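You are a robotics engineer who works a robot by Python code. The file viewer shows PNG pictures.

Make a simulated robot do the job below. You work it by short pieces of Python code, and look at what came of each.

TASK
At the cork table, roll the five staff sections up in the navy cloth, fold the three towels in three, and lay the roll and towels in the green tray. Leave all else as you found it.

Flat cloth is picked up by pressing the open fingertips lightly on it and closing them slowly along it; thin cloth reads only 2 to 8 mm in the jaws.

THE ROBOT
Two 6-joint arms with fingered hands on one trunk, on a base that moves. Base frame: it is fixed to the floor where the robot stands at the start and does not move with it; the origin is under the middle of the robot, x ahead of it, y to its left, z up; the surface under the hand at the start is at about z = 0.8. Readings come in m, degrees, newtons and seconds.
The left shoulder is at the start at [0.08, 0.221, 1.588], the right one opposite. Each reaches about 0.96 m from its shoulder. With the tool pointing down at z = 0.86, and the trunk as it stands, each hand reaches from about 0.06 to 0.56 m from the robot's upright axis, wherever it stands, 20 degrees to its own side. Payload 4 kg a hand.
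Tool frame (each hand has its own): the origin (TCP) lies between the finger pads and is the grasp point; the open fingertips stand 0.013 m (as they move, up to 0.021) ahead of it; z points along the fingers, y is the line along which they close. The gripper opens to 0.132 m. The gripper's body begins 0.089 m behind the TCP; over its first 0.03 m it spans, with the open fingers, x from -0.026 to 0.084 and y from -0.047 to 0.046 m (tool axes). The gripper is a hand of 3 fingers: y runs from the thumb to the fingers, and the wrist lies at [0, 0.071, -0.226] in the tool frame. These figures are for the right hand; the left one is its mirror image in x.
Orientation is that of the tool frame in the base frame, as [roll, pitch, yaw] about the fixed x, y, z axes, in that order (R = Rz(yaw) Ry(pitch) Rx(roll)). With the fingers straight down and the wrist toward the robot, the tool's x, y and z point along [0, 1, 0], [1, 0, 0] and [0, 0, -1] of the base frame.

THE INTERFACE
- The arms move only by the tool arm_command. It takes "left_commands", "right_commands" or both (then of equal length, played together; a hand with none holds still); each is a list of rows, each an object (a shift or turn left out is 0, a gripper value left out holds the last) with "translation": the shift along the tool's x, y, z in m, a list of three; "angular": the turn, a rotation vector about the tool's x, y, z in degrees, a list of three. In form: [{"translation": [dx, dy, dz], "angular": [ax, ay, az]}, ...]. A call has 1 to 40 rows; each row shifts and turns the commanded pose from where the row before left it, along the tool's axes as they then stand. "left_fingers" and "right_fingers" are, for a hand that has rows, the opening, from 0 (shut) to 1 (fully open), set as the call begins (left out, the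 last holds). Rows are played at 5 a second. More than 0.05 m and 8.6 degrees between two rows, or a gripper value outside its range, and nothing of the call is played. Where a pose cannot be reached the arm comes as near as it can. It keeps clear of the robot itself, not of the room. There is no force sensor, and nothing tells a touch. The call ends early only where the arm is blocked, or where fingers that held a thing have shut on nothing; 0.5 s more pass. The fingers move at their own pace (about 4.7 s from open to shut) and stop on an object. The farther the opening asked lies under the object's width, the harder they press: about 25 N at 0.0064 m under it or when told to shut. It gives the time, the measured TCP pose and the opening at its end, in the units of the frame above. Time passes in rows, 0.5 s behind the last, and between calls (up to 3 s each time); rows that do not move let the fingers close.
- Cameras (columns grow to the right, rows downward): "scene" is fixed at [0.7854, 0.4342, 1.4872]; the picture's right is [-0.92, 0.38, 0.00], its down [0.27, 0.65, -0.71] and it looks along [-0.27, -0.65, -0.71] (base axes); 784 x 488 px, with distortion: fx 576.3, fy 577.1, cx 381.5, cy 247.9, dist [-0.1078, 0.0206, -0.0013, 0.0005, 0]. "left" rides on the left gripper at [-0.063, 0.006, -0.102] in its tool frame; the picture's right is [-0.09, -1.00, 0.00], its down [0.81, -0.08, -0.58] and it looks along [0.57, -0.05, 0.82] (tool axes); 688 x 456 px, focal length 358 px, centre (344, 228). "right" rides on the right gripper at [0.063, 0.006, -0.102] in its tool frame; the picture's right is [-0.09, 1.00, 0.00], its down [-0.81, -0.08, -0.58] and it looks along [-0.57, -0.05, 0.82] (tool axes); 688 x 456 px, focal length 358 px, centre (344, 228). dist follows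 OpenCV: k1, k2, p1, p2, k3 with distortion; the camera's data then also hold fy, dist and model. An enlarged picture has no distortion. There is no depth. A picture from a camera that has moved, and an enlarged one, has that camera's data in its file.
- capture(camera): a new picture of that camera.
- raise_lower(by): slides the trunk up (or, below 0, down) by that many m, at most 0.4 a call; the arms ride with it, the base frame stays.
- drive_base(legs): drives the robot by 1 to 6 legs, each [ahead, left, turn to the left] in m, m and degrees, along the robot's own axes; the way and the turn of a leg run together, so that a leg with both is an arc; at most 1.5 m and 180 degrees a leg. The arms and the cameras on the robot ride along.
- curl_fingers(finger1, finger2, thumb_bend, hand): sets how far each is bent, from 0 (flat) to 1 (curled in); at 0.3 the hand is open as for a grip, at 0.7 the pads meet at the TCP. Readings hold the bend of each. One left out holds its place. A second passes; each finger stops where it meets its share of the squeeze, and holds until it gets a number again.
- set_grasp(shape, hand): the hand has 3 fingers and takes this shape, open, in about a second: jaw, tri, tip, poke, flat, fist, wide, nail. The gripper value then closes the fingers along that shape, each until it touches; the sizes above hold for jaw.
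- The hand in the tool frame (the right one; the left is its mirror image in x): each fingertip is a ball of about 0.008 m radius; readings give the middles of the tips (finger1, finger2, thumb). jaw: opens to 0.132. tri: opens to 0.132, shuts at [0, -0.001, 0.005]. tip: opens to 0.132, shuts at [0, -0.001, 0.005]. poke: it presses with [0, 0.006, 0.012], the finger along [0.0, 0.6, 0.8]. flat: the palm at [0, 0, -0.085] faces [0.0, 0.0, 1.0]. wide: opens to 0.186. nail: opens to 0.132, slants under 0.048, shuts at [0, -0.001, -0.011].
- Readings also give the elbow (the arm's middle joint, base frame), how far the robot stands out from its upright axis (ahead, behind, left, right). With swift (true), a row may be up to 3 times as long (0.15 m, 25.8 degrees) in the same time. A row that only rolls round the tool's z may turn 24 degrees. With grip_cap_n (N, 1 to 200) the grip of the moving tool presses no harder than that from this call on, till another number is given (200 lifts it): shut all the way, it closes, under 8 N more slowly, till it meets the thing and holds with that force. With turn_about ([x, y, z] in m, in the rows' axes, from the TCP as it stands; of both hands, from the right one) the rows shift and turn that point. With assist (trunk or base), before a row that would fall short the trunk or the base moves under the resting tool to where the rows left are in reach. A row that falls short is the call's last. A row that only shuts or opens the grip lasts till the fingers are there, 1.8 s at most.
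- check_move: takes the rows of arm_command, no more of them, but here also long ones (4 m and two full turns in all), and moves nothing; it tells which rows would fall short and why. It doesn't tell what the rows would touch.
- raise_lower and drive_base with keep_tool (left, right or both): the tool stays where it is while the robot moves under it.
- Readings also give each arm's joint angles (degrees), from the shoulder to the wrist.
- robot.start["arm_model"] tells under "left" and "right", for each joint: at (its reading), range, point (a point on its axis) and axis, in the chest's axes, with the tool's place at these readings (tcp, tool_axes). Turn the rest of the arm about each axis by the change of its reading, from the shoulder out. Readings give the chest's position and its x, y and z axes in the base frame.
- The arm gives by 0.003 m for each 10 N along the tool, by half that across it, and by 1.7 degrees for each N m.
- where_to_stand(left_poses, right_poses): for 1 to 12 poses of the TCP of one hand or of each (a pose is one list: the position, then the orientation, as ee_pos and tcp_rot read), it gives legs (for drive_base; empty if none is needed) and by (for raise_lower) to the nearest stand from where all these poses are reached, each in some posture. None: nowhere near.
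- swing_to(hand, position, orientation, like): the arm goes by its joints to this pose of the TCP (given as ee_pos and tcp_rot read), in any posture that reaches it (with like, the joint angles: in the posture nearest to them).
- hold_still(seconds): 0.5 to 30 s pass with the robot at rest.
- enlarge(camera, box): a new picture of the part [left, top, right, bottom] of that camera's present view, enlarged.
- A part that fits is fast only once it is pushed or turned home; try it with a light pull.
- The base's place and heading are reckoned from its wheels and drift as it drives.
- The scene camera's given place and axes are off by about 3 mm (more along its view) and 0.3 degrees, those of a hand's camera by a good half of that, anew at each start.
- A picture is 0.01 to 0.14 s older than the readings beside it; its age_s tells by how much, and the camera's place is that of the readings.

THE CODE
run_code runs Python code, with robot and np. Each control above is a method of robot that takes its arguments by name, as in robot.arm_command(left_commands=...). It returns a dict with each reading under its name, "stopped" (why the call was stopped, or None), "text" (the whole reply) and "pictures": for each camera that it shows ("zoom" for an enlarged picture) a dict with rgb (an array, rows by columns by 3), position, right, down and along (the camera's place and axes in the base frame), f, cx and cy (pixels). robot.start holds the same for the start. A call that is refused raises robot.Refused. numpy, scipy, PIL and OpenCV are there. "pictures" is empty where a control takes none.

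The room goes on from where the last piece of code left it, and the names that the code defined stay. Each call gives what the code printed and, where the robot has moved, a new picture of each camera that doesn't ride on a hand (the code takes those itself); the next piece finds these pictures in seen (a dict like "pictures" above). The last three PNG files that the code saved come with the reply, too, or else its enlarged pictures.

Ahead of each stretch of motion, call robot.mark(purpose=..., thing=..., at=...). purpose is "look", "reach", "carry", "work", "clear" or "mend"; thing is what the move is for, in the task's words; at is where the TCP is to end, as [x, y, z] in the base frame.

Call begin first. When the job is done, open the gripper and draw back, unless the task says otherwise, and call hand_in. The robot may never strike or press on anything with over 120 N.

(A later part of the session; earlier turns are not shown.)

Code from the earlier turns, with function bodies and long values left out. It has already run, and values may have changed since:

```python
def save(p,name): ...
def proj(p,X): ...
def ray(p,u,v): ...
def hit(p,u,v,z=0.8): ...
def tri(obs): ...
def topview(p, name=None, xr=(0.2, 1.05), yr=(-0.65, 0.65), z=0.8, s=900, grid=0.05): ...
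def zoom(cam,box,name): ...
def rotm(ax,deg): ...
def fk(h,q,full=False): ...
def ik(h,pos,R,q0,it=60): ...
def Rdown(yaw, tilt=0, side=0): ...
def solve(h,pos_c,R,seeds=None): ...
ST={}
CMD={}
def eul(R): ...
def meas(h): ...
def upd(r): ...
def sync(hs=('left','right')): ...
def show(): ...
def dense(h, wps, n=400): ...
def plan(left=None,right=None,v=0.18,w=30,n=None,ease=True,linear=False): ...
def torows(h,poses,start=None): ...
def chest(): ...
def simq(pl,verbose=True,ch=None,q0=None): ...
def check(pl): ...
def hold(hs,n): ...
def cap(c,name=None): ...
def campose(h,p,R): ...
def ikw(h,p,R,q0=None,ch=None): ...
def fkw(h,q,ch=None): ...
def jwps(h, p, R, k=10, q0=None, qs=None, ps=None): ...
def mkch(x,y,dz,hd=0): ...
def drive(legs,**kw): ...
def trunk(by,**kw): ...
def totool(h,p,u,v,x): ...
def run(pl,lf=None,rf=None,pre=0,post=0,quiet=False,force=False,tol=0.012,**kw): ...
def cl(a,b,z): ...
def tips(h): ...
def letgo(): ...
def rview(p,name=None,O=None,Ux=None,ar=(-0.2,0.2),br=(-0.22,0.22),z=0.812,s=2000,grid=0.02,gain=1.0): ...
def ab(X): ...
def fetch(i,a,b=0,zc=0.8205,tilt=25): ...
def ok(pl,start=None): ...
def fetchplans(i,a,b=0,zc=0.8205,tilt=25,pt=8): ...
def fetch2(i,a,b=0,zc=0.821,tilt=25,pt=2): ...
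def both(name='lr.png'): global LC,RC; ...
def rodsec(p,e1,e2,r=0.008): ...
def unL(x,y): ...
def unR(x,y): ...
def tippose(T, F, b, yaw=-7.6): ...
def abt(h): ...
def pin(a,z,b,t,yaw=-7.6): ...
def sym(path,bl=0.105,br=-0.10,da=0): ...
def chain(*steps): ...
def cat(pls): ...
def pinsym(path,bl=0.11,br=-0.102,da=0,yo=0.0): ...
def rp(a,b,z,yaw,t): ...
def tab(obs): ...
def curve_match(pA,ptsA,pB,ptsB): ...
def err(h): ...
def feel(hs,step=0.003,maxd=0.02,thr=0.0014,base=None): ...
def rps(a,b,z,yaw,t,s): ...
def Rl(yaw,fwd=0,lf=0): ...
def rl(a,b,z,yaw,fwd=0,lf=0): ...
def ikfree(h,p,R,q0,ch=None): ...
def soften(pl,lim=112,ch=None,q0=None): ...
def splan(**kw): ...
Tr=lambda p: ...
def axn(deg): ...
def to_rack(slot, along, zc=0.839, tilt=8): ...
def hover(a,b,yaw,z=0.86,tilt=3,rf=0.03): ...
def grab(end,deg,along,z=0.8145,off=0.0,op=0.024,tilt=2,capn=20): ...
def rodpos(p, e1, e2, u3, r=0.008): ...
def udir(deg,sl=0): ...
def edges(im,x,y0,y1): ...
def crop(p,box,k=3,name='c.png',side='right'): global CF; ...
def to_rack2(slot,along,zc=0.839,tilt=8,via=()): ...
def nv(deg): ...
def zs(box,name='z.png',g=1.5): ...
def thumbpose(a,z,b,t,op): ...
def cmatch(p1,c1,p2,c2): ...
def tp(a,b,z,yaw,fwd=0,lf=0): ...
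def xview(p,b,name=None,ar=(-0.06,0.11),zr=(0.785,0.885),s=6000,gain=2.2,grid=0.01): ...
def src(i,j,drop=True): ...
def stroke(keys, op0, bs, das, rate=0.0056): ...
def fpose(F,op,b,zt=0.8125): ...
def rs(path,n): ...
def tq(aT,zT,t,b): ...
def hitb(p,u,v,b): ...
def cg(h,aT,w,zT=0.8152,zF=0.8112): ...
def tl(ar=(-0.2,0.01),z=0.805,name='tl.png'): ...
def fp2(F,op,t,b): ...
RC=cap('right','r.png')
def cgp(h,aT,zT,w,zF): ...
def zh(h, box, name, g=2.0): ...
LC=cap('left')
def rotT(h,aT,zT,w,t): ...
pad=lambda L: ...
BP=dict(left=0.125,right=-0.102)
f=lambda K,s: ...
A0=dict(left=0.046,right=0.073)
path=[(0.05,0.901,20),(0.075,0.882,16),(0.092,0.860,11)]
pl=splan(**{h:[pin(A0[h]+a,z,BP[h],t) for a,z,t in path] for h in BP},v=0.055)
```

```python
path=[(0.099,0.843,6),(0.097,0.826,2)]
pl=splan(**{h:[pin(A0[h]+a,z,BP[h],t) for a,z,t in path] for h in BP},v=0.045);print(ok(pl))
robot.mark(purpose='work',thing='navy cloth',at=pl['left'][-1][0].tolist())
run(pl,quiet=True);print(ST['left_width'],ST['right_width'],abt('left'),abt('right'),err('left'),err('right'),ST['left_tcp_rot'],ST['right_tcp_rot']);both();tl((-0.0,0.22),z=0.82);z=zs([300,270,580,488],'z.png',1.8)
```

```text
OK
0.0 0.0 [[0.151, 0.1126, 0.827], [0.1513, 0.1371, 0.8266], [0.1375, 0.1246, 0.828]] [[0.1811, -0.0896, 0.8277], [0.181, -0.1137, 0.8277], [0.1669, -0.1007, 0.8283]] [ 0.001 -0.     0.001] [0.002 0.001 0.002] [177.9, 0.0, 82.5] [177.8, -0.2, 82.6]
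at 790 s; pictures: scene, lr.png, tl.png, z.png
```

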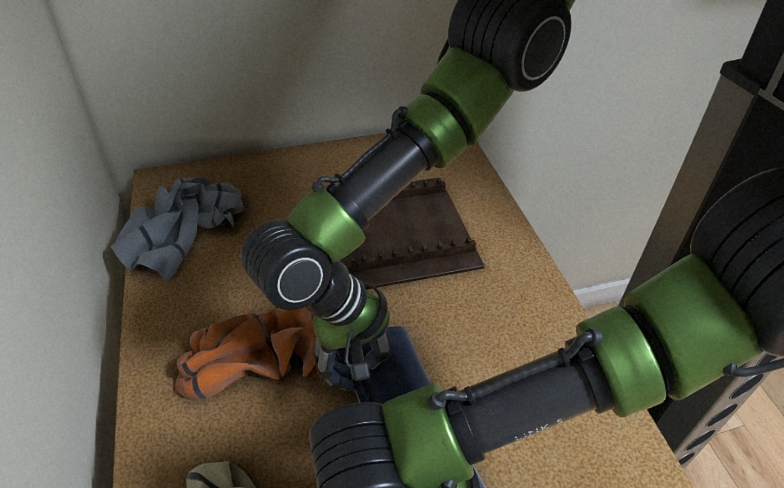

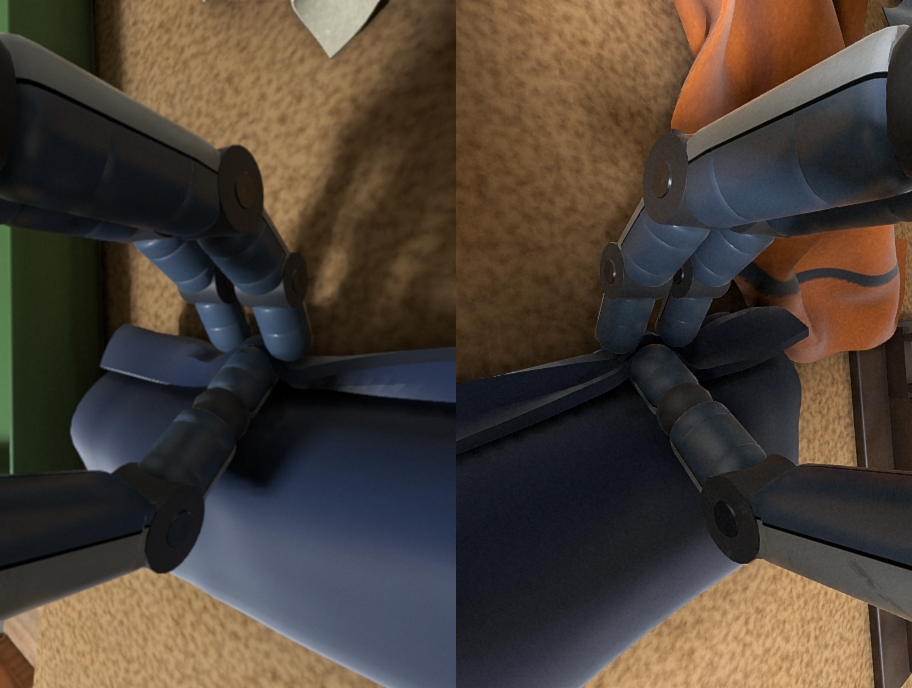

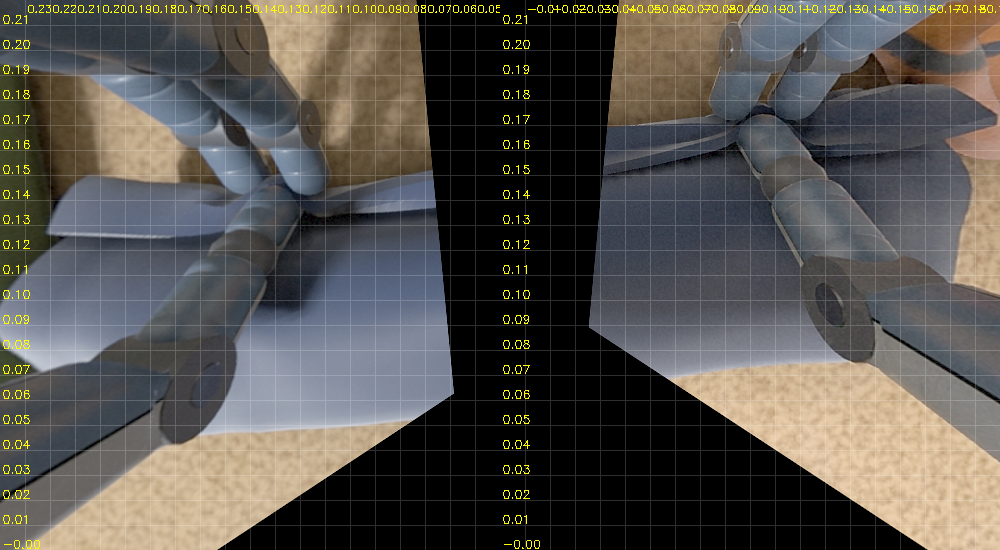

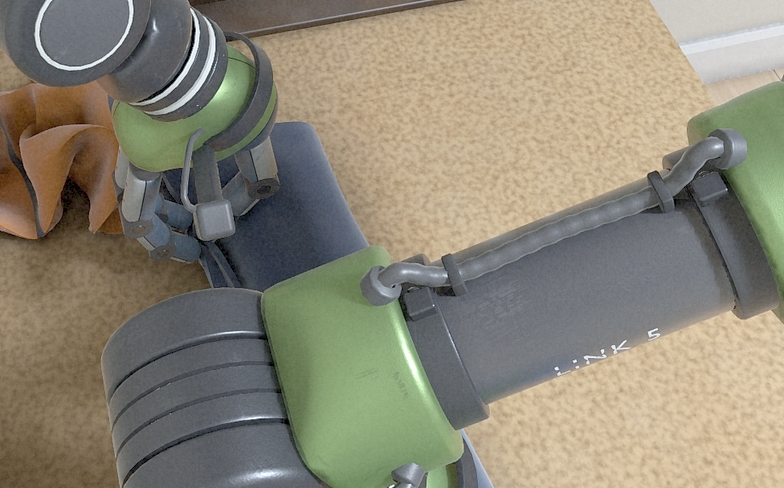

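```python
T0={h:(A0[h]+0.097-0.010,0.8262) for h in BP}
pl={}
for h in BP:
    rows=[]
    for k in range(1,11):
        o=min(0.0056*k,0.03);s=np.clip((k-3)/7,0,1);e=s*s*(3-2*s);e2=min(1,s*1.6);e2=e2*e2*(3-2*e2)
        rows.append(rotT(h,T0[h][0]+0.020*e,T0[h][1]-0.0115*e2,o,2+9*min(1,k/7)))
    pl[h]=rows
pl=soften(pl);print(ok(pl))
robot.mark(purpose='work',thing='navy cloth',at=pl['left'][-1][0].tolist())
run(pl,lf=0.03,rf=0.03,quiet=True);print(ST['left_width'],ST['right_width'],abt('left'),abt('right'),err('left'),err('right'));both();tl((-0.0,0.22),z=0.815)
```

```text
OK
0.0295 0.0306 [[0.1991, 0.1129, 0.8226], [0.1988, 0.137, 0.8227], [0.1525, 0.1253, 0.815]] [[0.2258, -0.0907, 0.8231], [0.2265, -0.1142, 0.823], [0.1801, -0.1027, 0.8155]] [0. 0. 0.] [ 0.001 -0.001  0.   ]
at 792 s; pictures: scene, lr.png, tl.png
```

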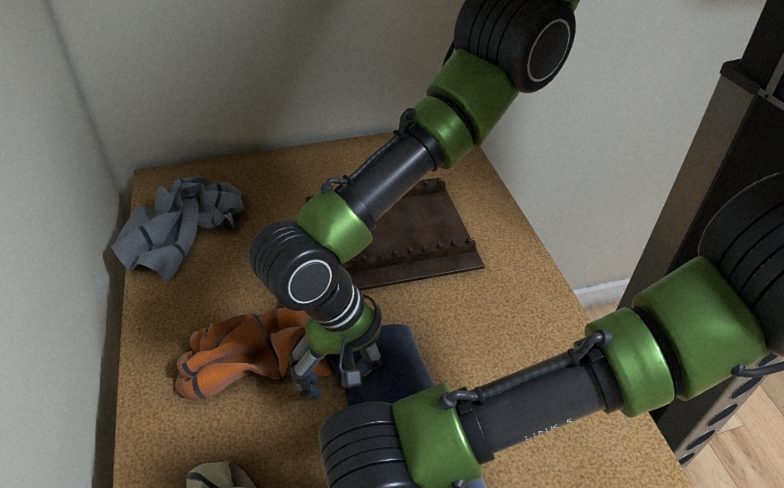

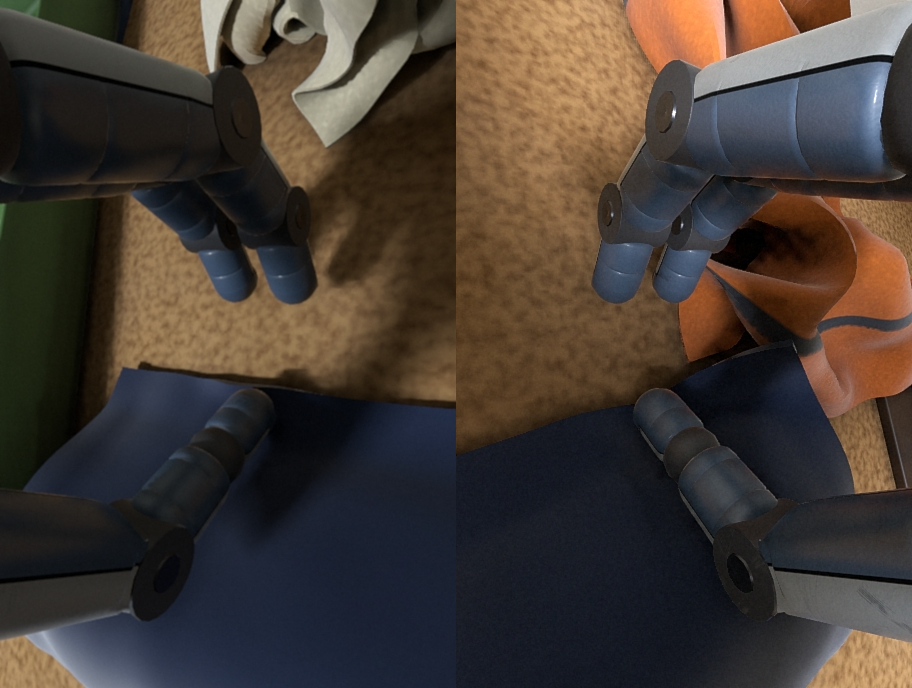

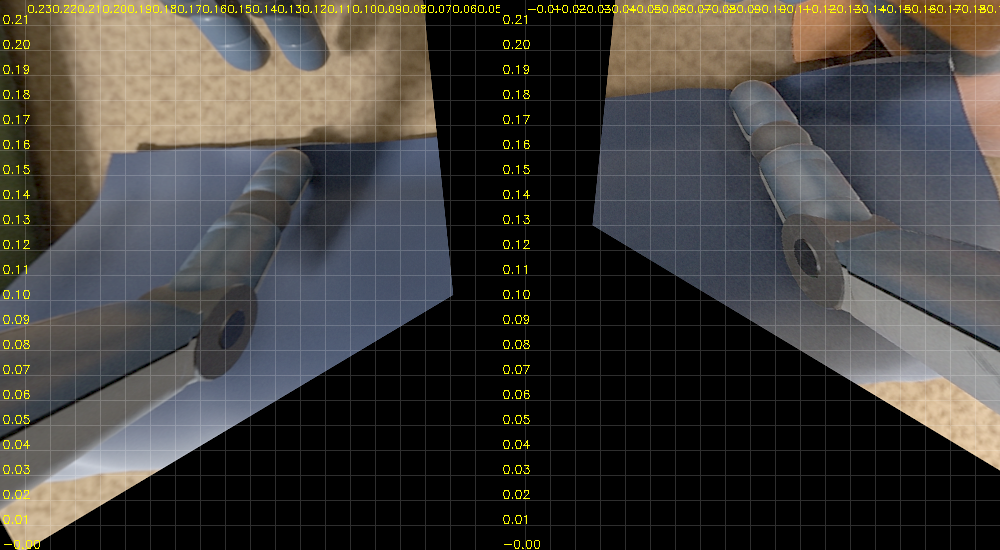

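```python
c0,A0c=chest()
def chat(dz=0,dx=0,dy=0,th=0):
    return (c0+np.array([dx,dy,dz]),rotm([0,0,1],th)@A0c)
def minlean(h,a,b,z,yaw,dz,dx=0,dy=0):
    for f in range(-20,80,4):
        p,R=rl(a,b,z,yaw,f)
        q,e=ikw(h,p,R,None,chat(dz,dx,dy))
        if e<0.002 and abs(q[5])<113.5 and q[3]>8: return f
    return None
for z in (0.816,0.90,1.0):
  print('z',z)
  for dz in (0,-0.08,-0.16,-0.24):
    print(' dz',dz,[ (a,minlean('left',a,0.07,z,-7.6,dz)) for a in(-0.15,0,0.15,0.25,0.32,0.39,0.46)])
```

```text
z 0.816
 dz 0 [(-0.15, -4), (0, 0), (0.15, 0), (0.25, 20), (0.32, 44), (0.39, None), (0.46, None)]
 dz -0.08 [(-0.15, 8), (0, 16), (0.15, 12), (0.25, 4), (0.32, 20), (0.39, 40), (0.46, None)]
 dz -0.16 [(-0.15, 16), (0, 28), (0.15, 28), (0.25, 24), (0.32, 8), (0.39, 24), (0.46, 48)]
 dz -0.24 [(-0.15, 24), (0, 36), (0.15, 40), (0.25, 40), (0.32, 32), (0.39, 16), (0.46, 32)]
z 0.9
 dz 0 [(-0.15, 8), (0, 16), (0.15, 16), (0.25, 4), (0.32, 20), (0.39, 40), (0.46, None)]
 dz -0.08 [(-0.15, 16), (0, 28), (0.15, 28), (0.25, 24), (0.32, 8), (0.39, 24), (0.46, 44)]
 dz -0.16 [(-0.15, 28), (0, 36), (0.15, 40), (0.25, 40), (0.32, 36), (0.39, 16), (0.46, 32)]
 dz -0.24 [(-0.15, None), (0, 64), (0.15, 52), (0.25, 52), (0.32, 48), (0.39, 40), (0.46, 28)]
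z 1.0
 dz 0 [(-0.15, 20), (0, 28), (0.15, 32), (0.25, 28), (0.32, 4), (0.39, 20), (0.46, 40)]
 dz -0.08 [(-0.15, 48), (0, 40), (0.15, 44), (0.25, 44), (0.32, 40), (0.39, 12), (0.46, 32)]
 dz -0.16 [(-0.15, None), (0, 72), (0.15, 56), (0.25, 52), (0.32, 52), (0.39, 44), (0.46, 24)]
 dz -0.24 [(-0.15, None), (0, None), (0.15, 64), (0.25, 64), (0.32, 60), (0.39, 56), (0.46, 20)]
at 792 s; pictures: none, as the robot has not moved
```

```python
pl={}
TE=dict(left=0.036,right=0.063)
for h in BP:
    T=ab(tips(h)[2]);T=(T[0],T[2]);rows=[];N=18
    for k in range(1,N+1):
        o=min(0.03+0.0056*k,0.126)
        up=min(1,k/8);up=up*up*(3-2*up);s=np.clip((k-4)/(N-4),0,1);e=s*s*(3-2*s)
        rows.append(rotT(h,T[0]+(TE[h]-T[0])*e,T[1]+(0.872-T[1])*up,o,11+3*up))
    pl[h]=rows
pl=soften(pl);print(ok(pl))
robot.mark(purpose='reach',thing='roll',at=pl['left'][-1][0].tolist())
run(pl,lf=0.126,rf=0.126,quiet=True);print(ST['left_width'],ST['right_width'],abt('left'),abt('right'));both();tl((-0.0,0.22),z=0.815);z=zs([300,270,580,488],'z.png',1.8)
```

```text
OK
0.1258 0.126 [[0.1752, 0.113, 0.9076], [0.1743, 0.1376, 0.9077], [0.0363, 0.1248, 0.8703]] [[0.2019, -0.0908, 0.9044], [0.2015, -0.1146, 0.9055], [0.0621, -0.1025, 0.8722]]
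at 796 s; pictures: scene, lr.png, tl.png, z.png
```

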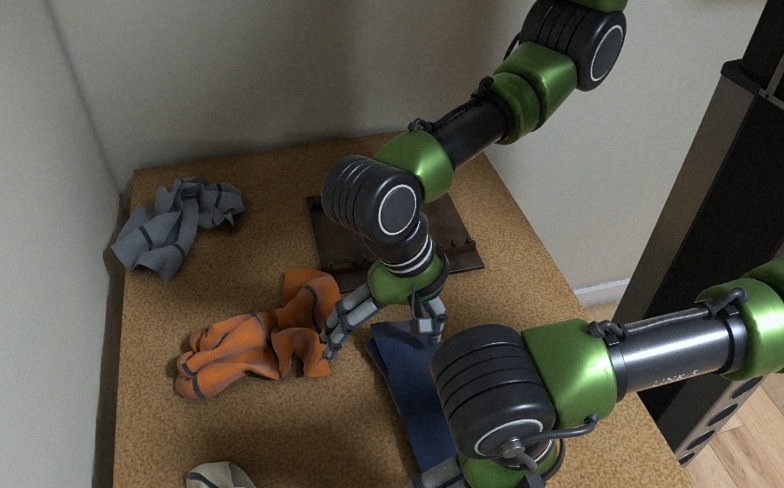

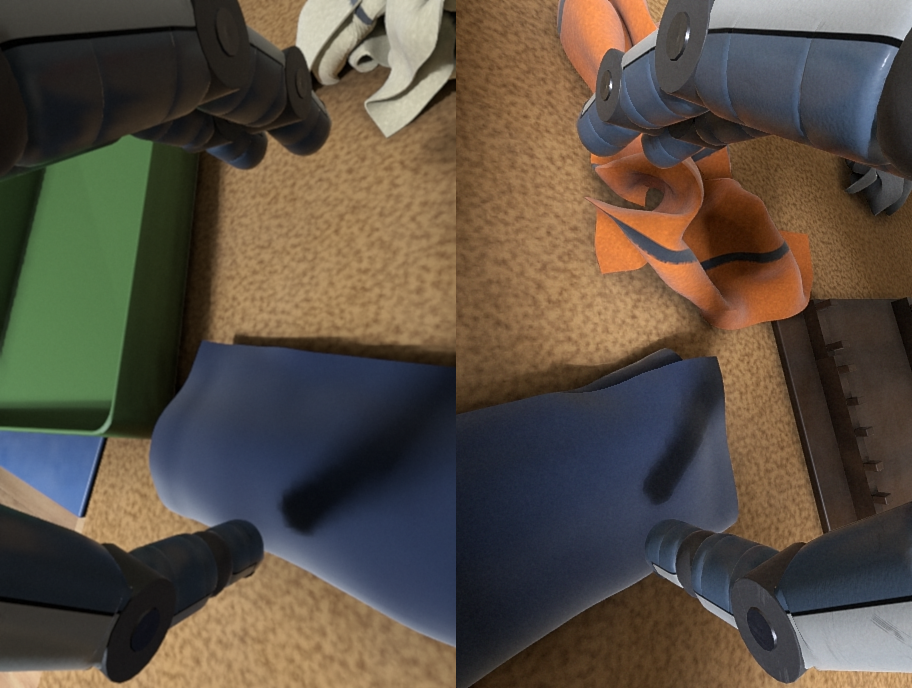

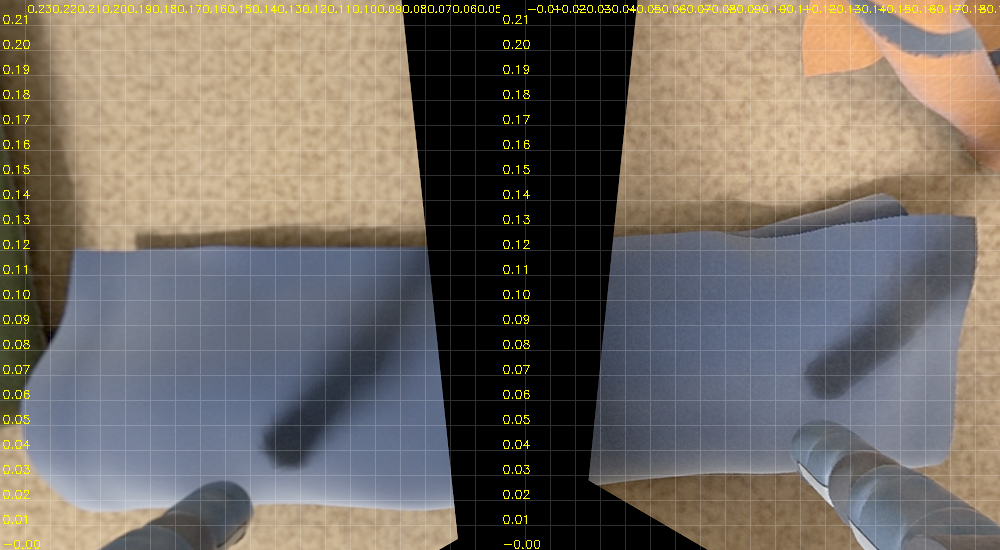

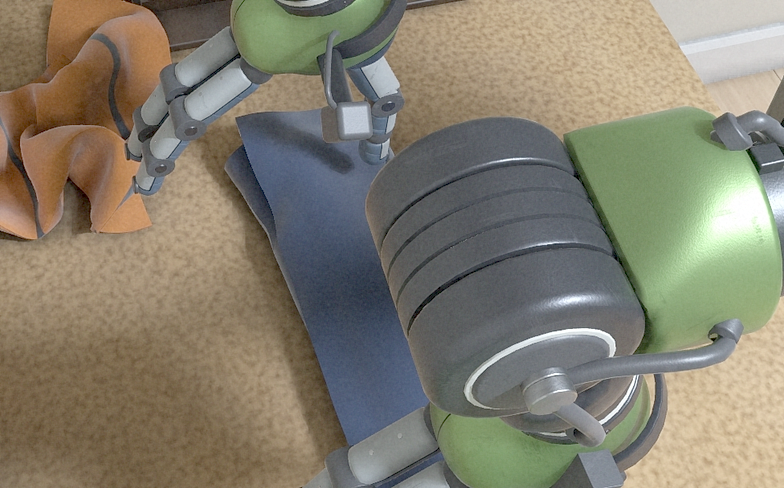

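```python
robot.mark(purpose='look',thing='roll',at=cl(0.08,-0.28,0.895).tolist())
pl=splan(right=[rl(0.11,-0.19,0.91,-9,24,28),rl(0.08,-0.28,0.895,-10,30,56)],v=0.15,w=35);print(ok(pl))
print(min(min((p+R@np.array([0,y,0.004]))[2] for y in(-0.075,0.075)) for p,R in pl['right']))
run(pl,quiet=True);RE=cap('right','re.png');xview(RE,-0.165,'xv.png',ar=(0.0,0.17));print(ab(RE['position']))
```

```text
OK
0.8568185573878822
[ 0.03  -0.329  0.993]
at 799 s; pictures: scene, re.png, xv.png
```

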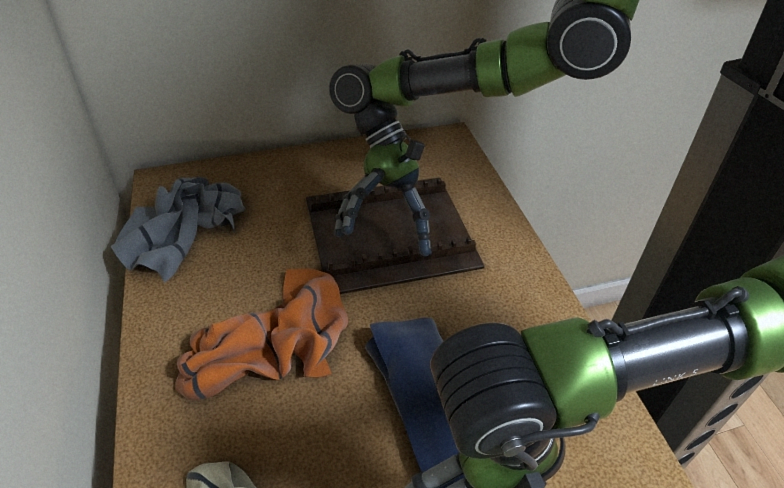

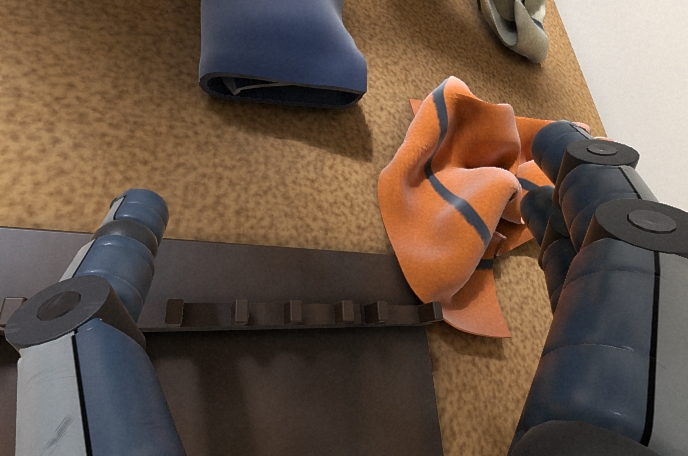

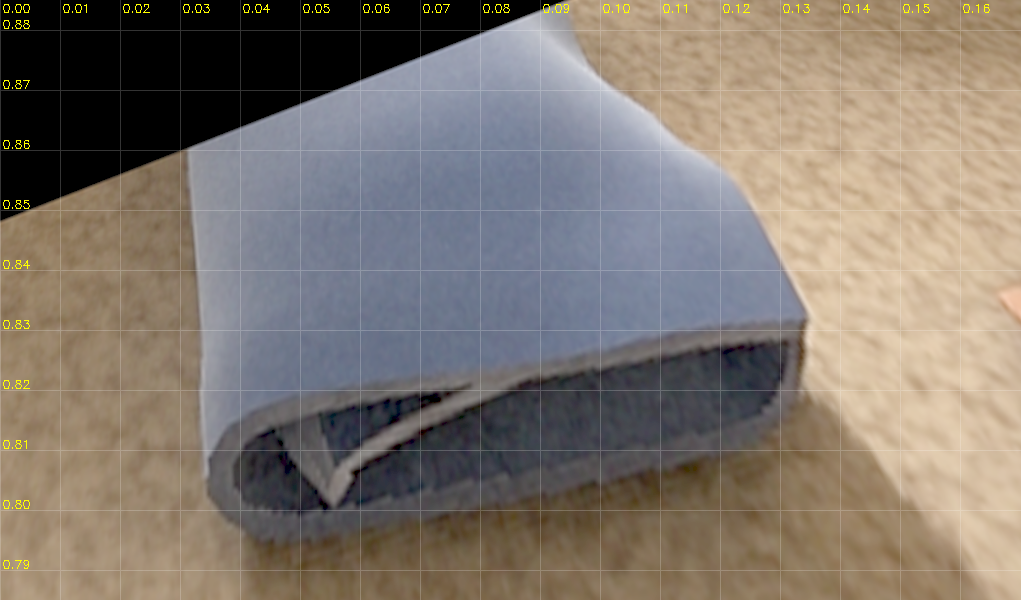

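```python
BP=dict(left=0.118,right=-0.088)
TT=dict(left=-0.002,right=0.011)
robot.mark(purpose='reach',thing='roll',at=cgp('left',TT['left'],0.8102,0.126,0.8102)[0].tolist())
pl=splan(left=[rotT('left',0.02,0.866,0.126,11),rotT('left',0.003,0.853,0.126,7),rotT('left',TT['left'],0.835,0.126,2),rotT('left',TT['left'],0.8105,0.126,0)],
         right=[rl(0.085,-0.18,0.905,-9,22,26),rotT('right',0.013,0.864,0.126,11),rotT('right',TT['right'],0.835,0.126,2),rotT('right',TT['right'],0.8105,0.126,0)],v=0.12,w=35);print(ok(pl),len(pl['left']))
print([round(np.linalg.norm(a[0]-b[0]),3) for a,b in zip(pl['left'],pl['right'])])
run(pl,quiet=True);print(abt('left'),abt('right'),err('left'),err('right'));both();tl((-0.03,0.19),z=0.815)
```

```text
OK 14
[np.float64(0.4), np.float64(0.382), np.float64(0.358), np.float64(0.336), np.float64(0.313), np.float64(0.291), np.float64(0.264), np.float64(0.237), np.float64(0.215), np.float64(0.207), np.float64(0.206), np.float64(0.206), np.float64(0.206), np.float64(0.206)]
[[0.1405, 0.1052, 0.8106], [0.1399, 0.1298, 0.8109], [-0.0033, 0.1183, 0.8111]] [[0.1534, -0.0771, 0.8083], [0.1533, -0.1009, 0.8095], [0.0099, -0.0888, 0.8107]] [-0.    -0.     0.001] [-0.    -0.001  0.   ]
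at 802 s; pictures: scene, lr.png, tl.png
```

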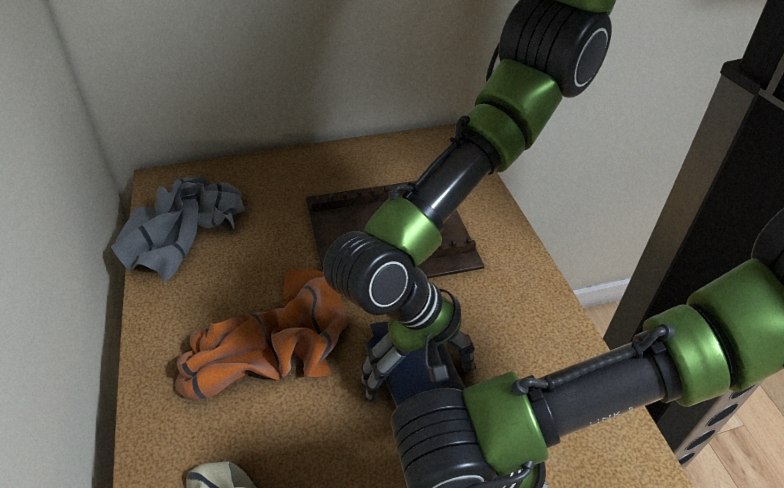

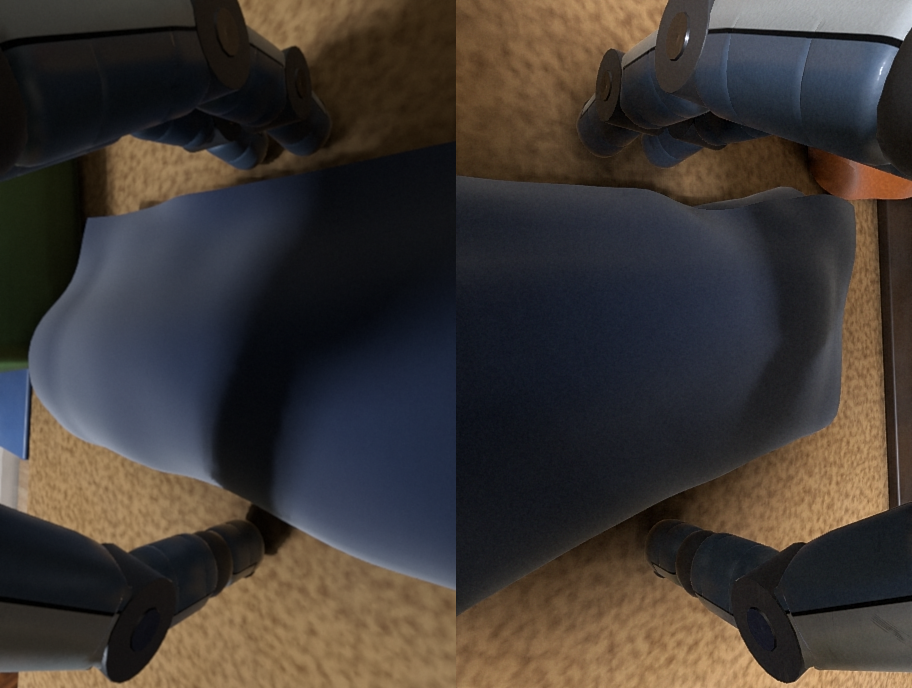

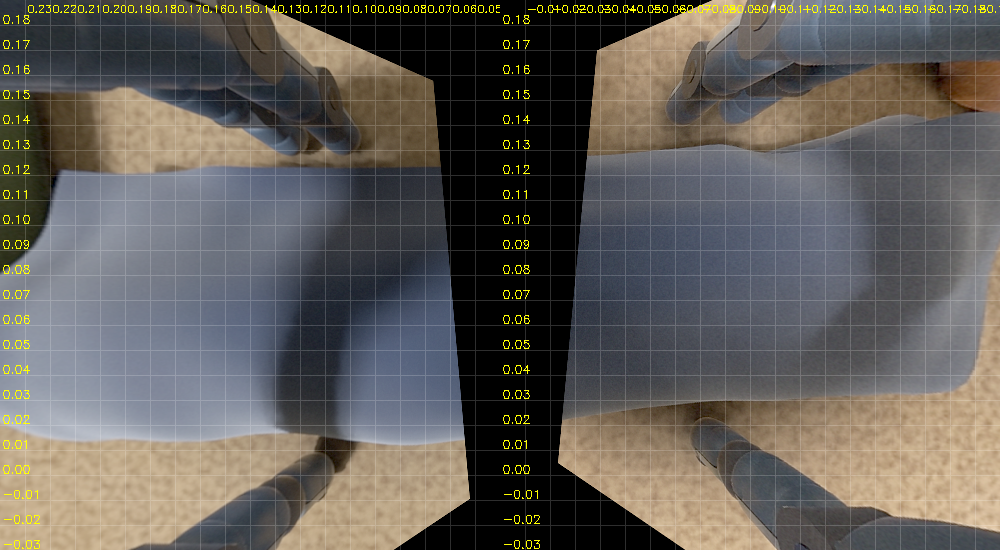

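```python
KL=[((-0.002,0.8103),(0.140,0.8103)),((0.008,0.8098),(0.131,0.8102)),((0.039,0.8098),(0.127,0.8102))]
KR=[((0.011,0.8103),(0.153,0.8110)),((0.020,0.8098),(0.141,0.8106)),((0.048,0.8098),(0.136,0.8104))]
a,oa=stroke(KL,0.126,{'left':BP['left']},{'left':0});b,ob=stroke(KR,0.126,{'right':BP['right']},{'right':0})
pl={'left':a['left'],'right':b['right']};print(ok(pl),len(a['left']),len(b['right']),oa,ob)
robot.mark(purpose='reach',thing='roll',at=pl['left'][-1][0].tolist())
run(pl,lf=oa,rf=ob,grip_cap_n=12,quiet=True);print(ST['left_width'],ST['right_width'],abt('left'),abt('right'),err('left'),err('right'));both();tl((-0.03,0.19),z=0.825)
```

```text
OK 10 10 0.07200090908621341 0.07200204543077394
0.0555 0.0545 [[0.1187, 0.1054, 0.8105], [0.118, 0.1294, 0.8106], [0.0458, 0.1177, 0.8115]] [[0.127, -0.0772, 0.8102], [0.1287, -0.1003, 0.8095], [0.0556, -0.0892, 0.8112]] [-0.    -0.     0.001] [-0.    -0.001  0.   ]
at 805 s; pictures: scene, lr.png, tl.png
```

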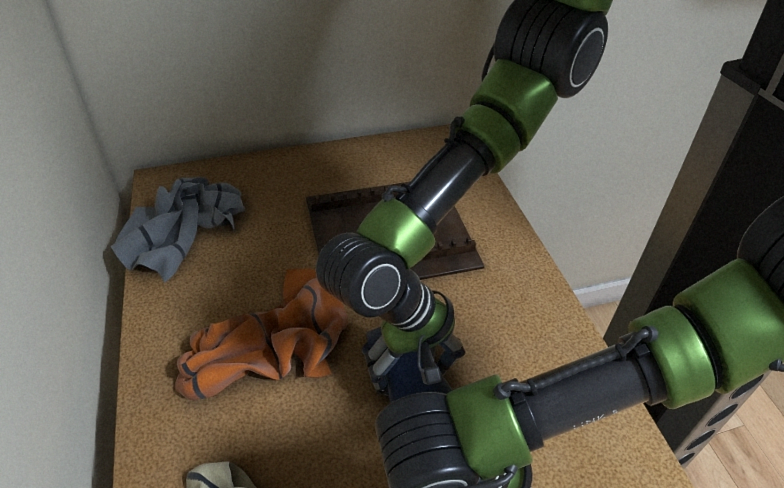

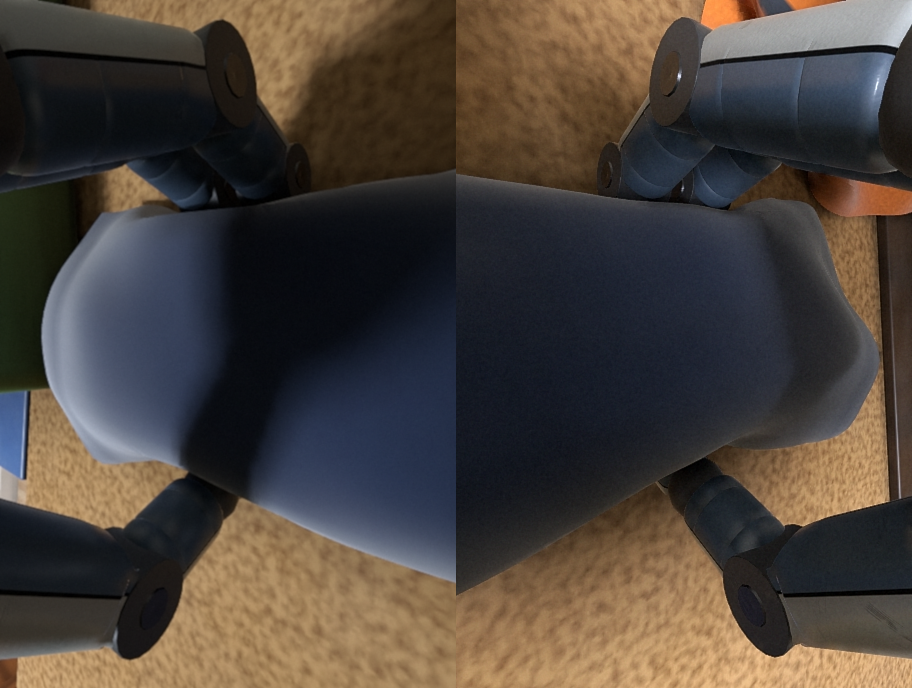

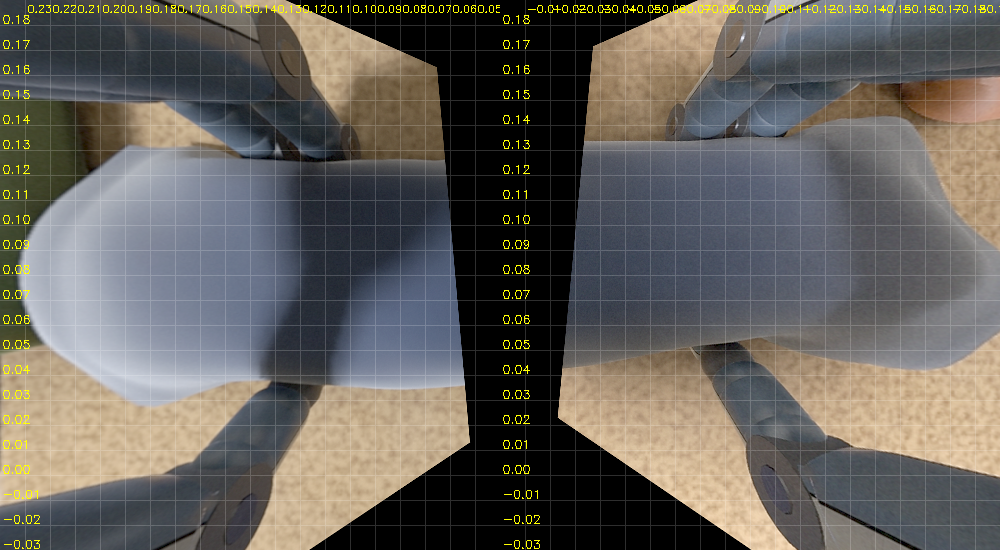

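```python
robot.mark(purpose='carry',thing='roll',at=cl(-0.112,BP['left'],0.815).tolist())
L0=LC;R0=RC
aL=ab(CMD['left'][0]);aR=ab(CMD['right'][0])
pl=plan(left=[rp(aL[0]-0.004,BP['left'],0.826,-7.6,0.5),rp(aL[0]-0.03,BP['left'],0.832,-7.6,1.5)],right=[rp(aR[0]-0.004,BP['right'],0.826,-7.6,0.5),rp(aR[0]-0.031,BP['right'],0.832,-7.6,1.5)],v=0.05);pl=soften(pl);print(ok(pl))
run(pl,quiet=True);print(ST['left_width'],ST['right_width'],abt('left'),abt('right'),err('left'),err('right'));both()
```

```text
OK
0.0553 0.0541 [[0.0898, 0.1057, 0.8302], [0.0909, 0.1301, 0.8302], [0.0181, 0.1168, 0.8269]] [[0.0971, -0.0771, 0.8289], [0.0974, -0.1002, 0.8287], [0.0258, -0.0891, 0.8283]] [ 0.001 -0.001  0.001] [ 0.001 -0.001  0.001]
at 807 s; pictures: scene, lr.png
```

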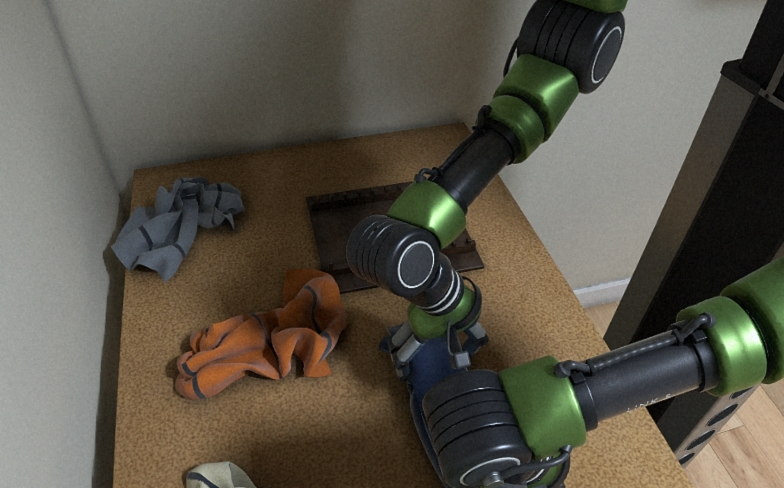

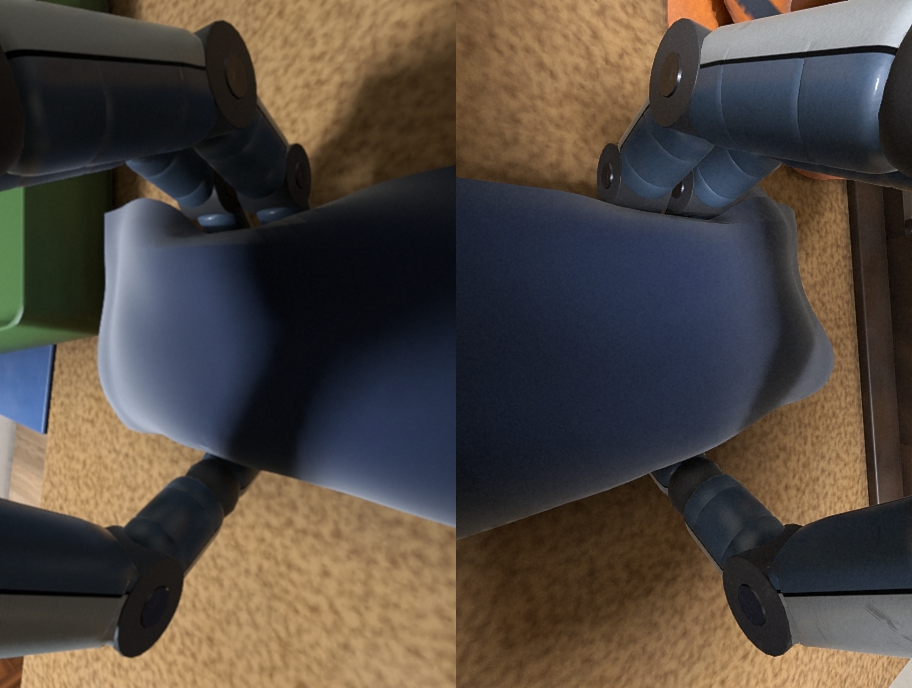

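```python
zh('left',(80,130,400,330),'a.png',2.4);zh('right',(540,130,860,330),'b.png',2.4);z=zs([340,300,540,488],'z.png',2.2)
```

```text
at 807 s; pictures: a.png, b.png, z.png
```

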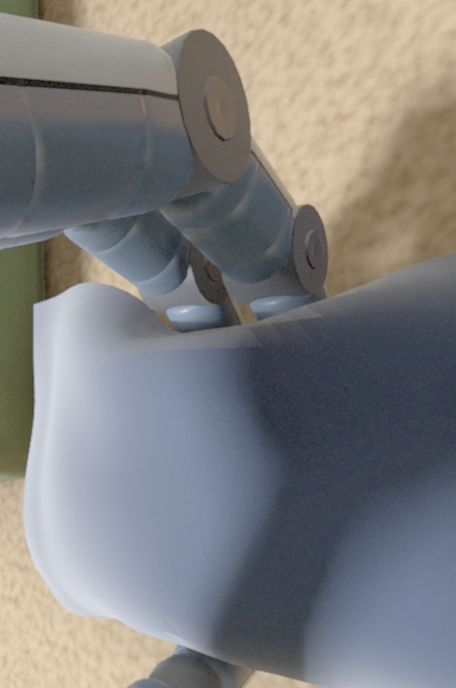

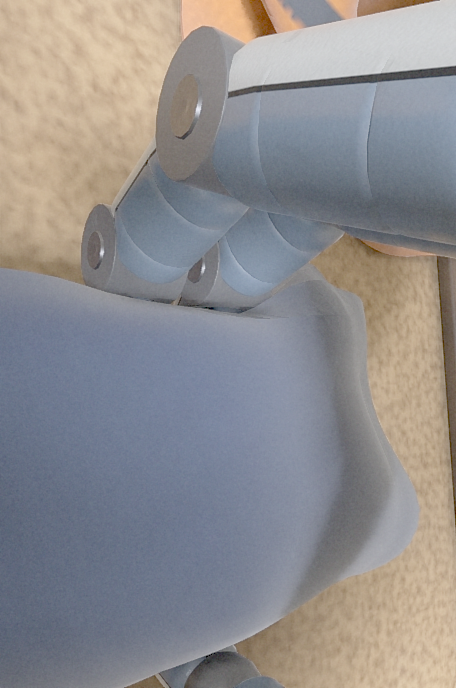

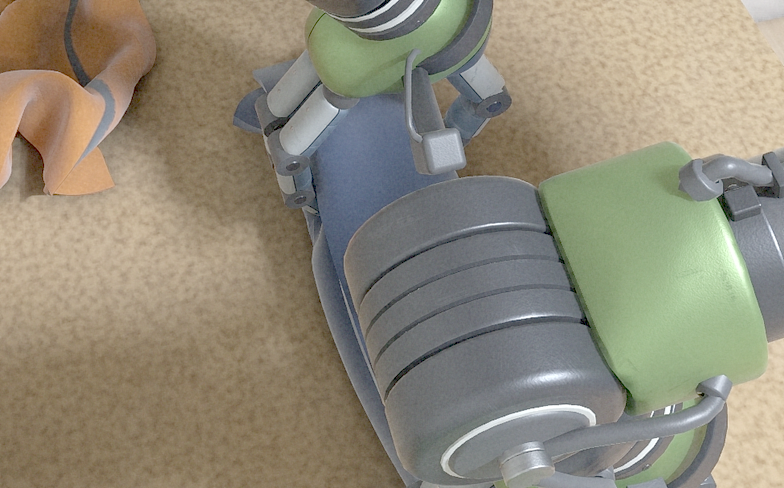

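```python
tl((-0.05,0.17),z=0.82)
print([ab(hit(z,u,v,0.81)).round(3).tolist() for u,v in[(235,120),(313,280),(345,380),(400,478)]])
print([ab(hit(z,u,v,0.835)).round(3).tolist() for u,v in[(255,75),(325,250),(345,320),(380,400)]])
```

```text
[[0.127, -0.152, 0.81], [0.114, -0.045, 0.81], [0.114, 0.011, 0.81], [0.104, 0.063, 0.81]]
[[0.113, -0.161, 0.835], [0.108, -0.046, 0.835], [0.11, -0.007, 0.835], [0.106, 0.035, 0.835]]
at 807 s; pictures: tl.png
```

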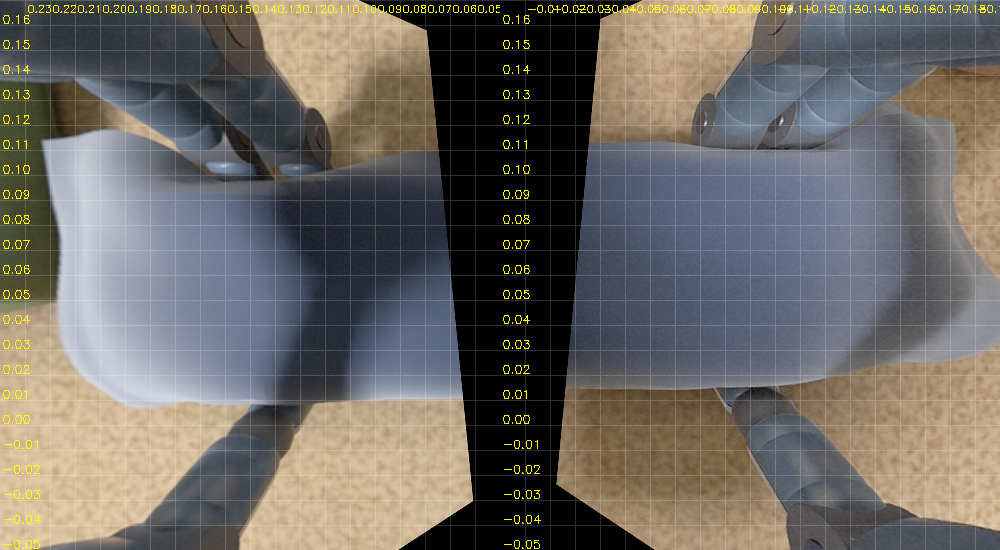

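```python
robot.mark(purpose='mend',thing='roll',at=cl(0.06,BP['left'],0.815).tolist())
TT=dict(left=-0.011,right=-0.004);pl={}
for h in BP:
    T=ab(tips(h)[2]);rows=[];N=13
    for k in range(1,N+1):
        o=min(0.055+0.0056*k,0.124);s=min(1,(o-0.055)/0.069)
        rows.append(rotT(h,T[0]+(TT[h]-T[0])*s,0.8272-0.005*np.clip((k-9)/4,0,1),o,1.5*(1-s)))
    pl[h]=rows
pl=soften(pl);print(ok(pl))
run(pl,lf=0.124,rf=0.124,quiet=True);print(ST['left_width'],ST['right_width'],abt('left'),abt('right'));both();tl((-0.05,0.17),z=0.818)
```

```text
OK
0.1229 0.1229 [[0.1292, 0.1058, 0.8238], [0.1294, 0.1305, 0.8238], [-0.0113, 0.1178, 0.8208]] [[0.1369, -0.0766, 0.8225], [0.1358, -0.1002, 0.8221], [-0.0048, -0.089, 0.823]]
at 809 s; pictures: scene, lr.png, tl.png
```

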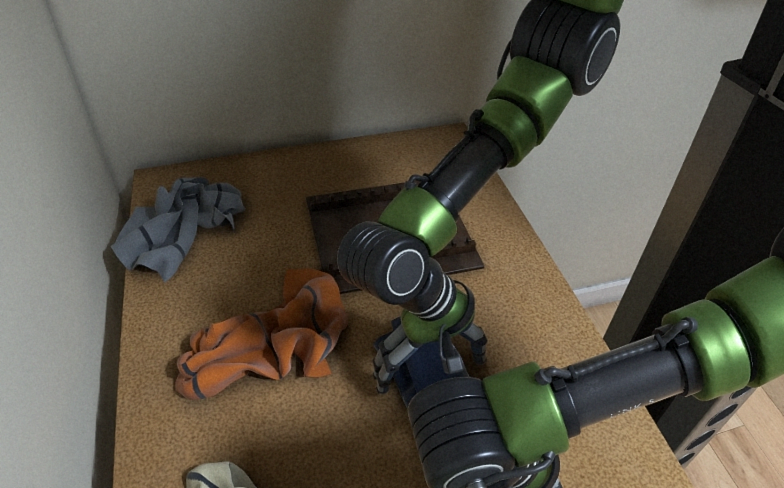

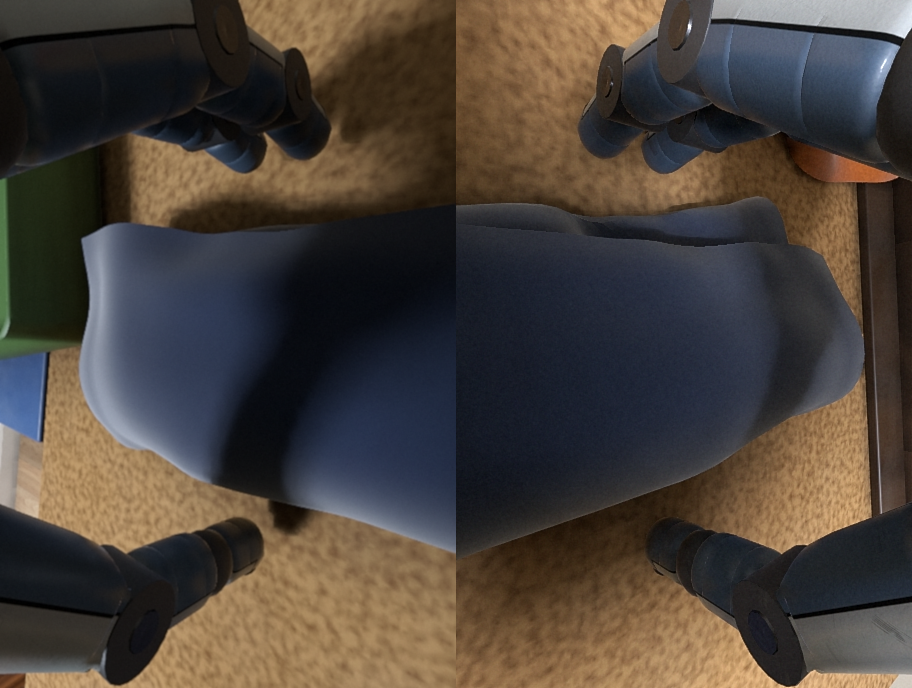

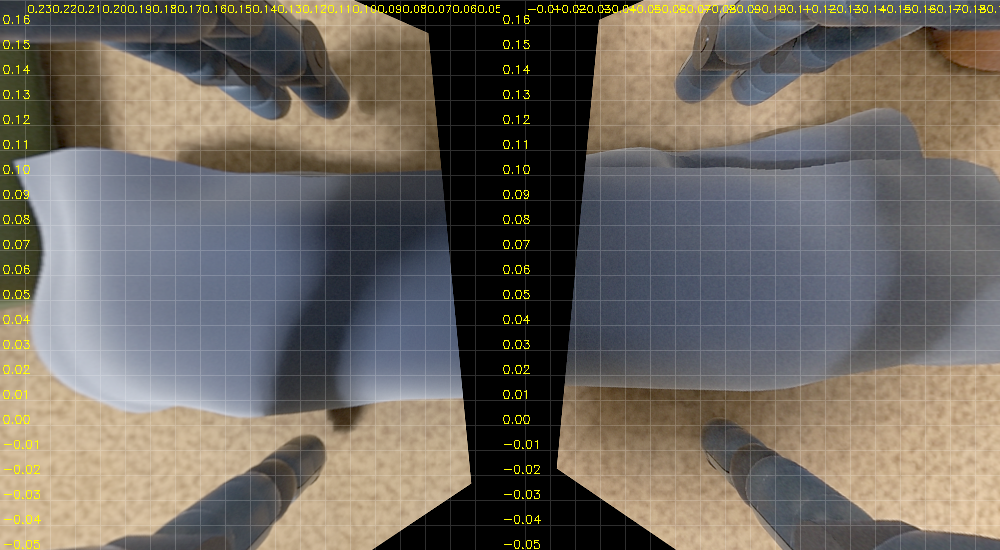

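```python
KL=[((-0.011,0.8092),(0.129,0.8088)),((-0.004,0.809),(0.110,0.8088)),((0.030,0.809),(0.102,0.8088))]
KR=[((-0.004,0.8092),(0.136,0.8098)),((0.002,0.809),(0.119,0.8096)),((0.036,0.809),(0.108,0.8094))]
pl=plan(left=[tippose(*KL[0],BP['left'])[0]],right=[tippose(*KR[0],BP['right'])[0]],n=2);run(pl,quiet=True)
a,oa=stroke(KL,0.124,{'left':BP['left']},{'left':0});b,ob=stroke(KR,0.124,{'right':BP['right']},{'right':0})
pl={'left':a['left'][:10],'right':b['right'][:10]};print(ok(pl),len(a['left']),len(b['right']),oa,ob)
robot.mark(purpose='reach',thing='roll',at=pl['left'][-1][0].tolist())
run(pl,lf=0.07,rf=0.07,grip_cap_n=12,quiet=True);print(ST['left_width'],ST['right_width'],abt('left'),abt('right'),err('left'),err('right'));both('a.png')
run({'left':a['left'][-1:]*3,'right':b['right'][-1:]*3},lf=0,rf=0,grip_cap_n=14,quiet=True);print(ST['left_width'],ST['right_width'],abt('left'),abt('right'),err('left'),err('right'));both()
```

```text
OK 13 13 0.05600027777724194 0.05600111110253786
0.0545 0.0562 [[0.0938, 0.106, 0.8092], [0.093, 0.1297, 0.8082], [0.0231, 0.118, 0.8092]] [[0.1034, -0.0768, 0.8094], [0.1046, -0.1008, 0.8093], [0.0304, -0.0888, 0.8101]] [-0.001 -0.     0.   ] [-0.001 -0.     0.001]
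0.0289 0.0276 [[0.0862, 0.1061, 0.8097], [0.0853, 0.1299, 0.8089], [0.0467, 0.1178, 0.8117]] [[0.091, -0.077, 0.8095], [0.0915, -0.1012, 0.8095], [0.0568, -0.0883, 0.812]] [-0. -0.  0.] [-0. -0.  0.]
at 814 s; pictures: scene, a.png, lr.png
```

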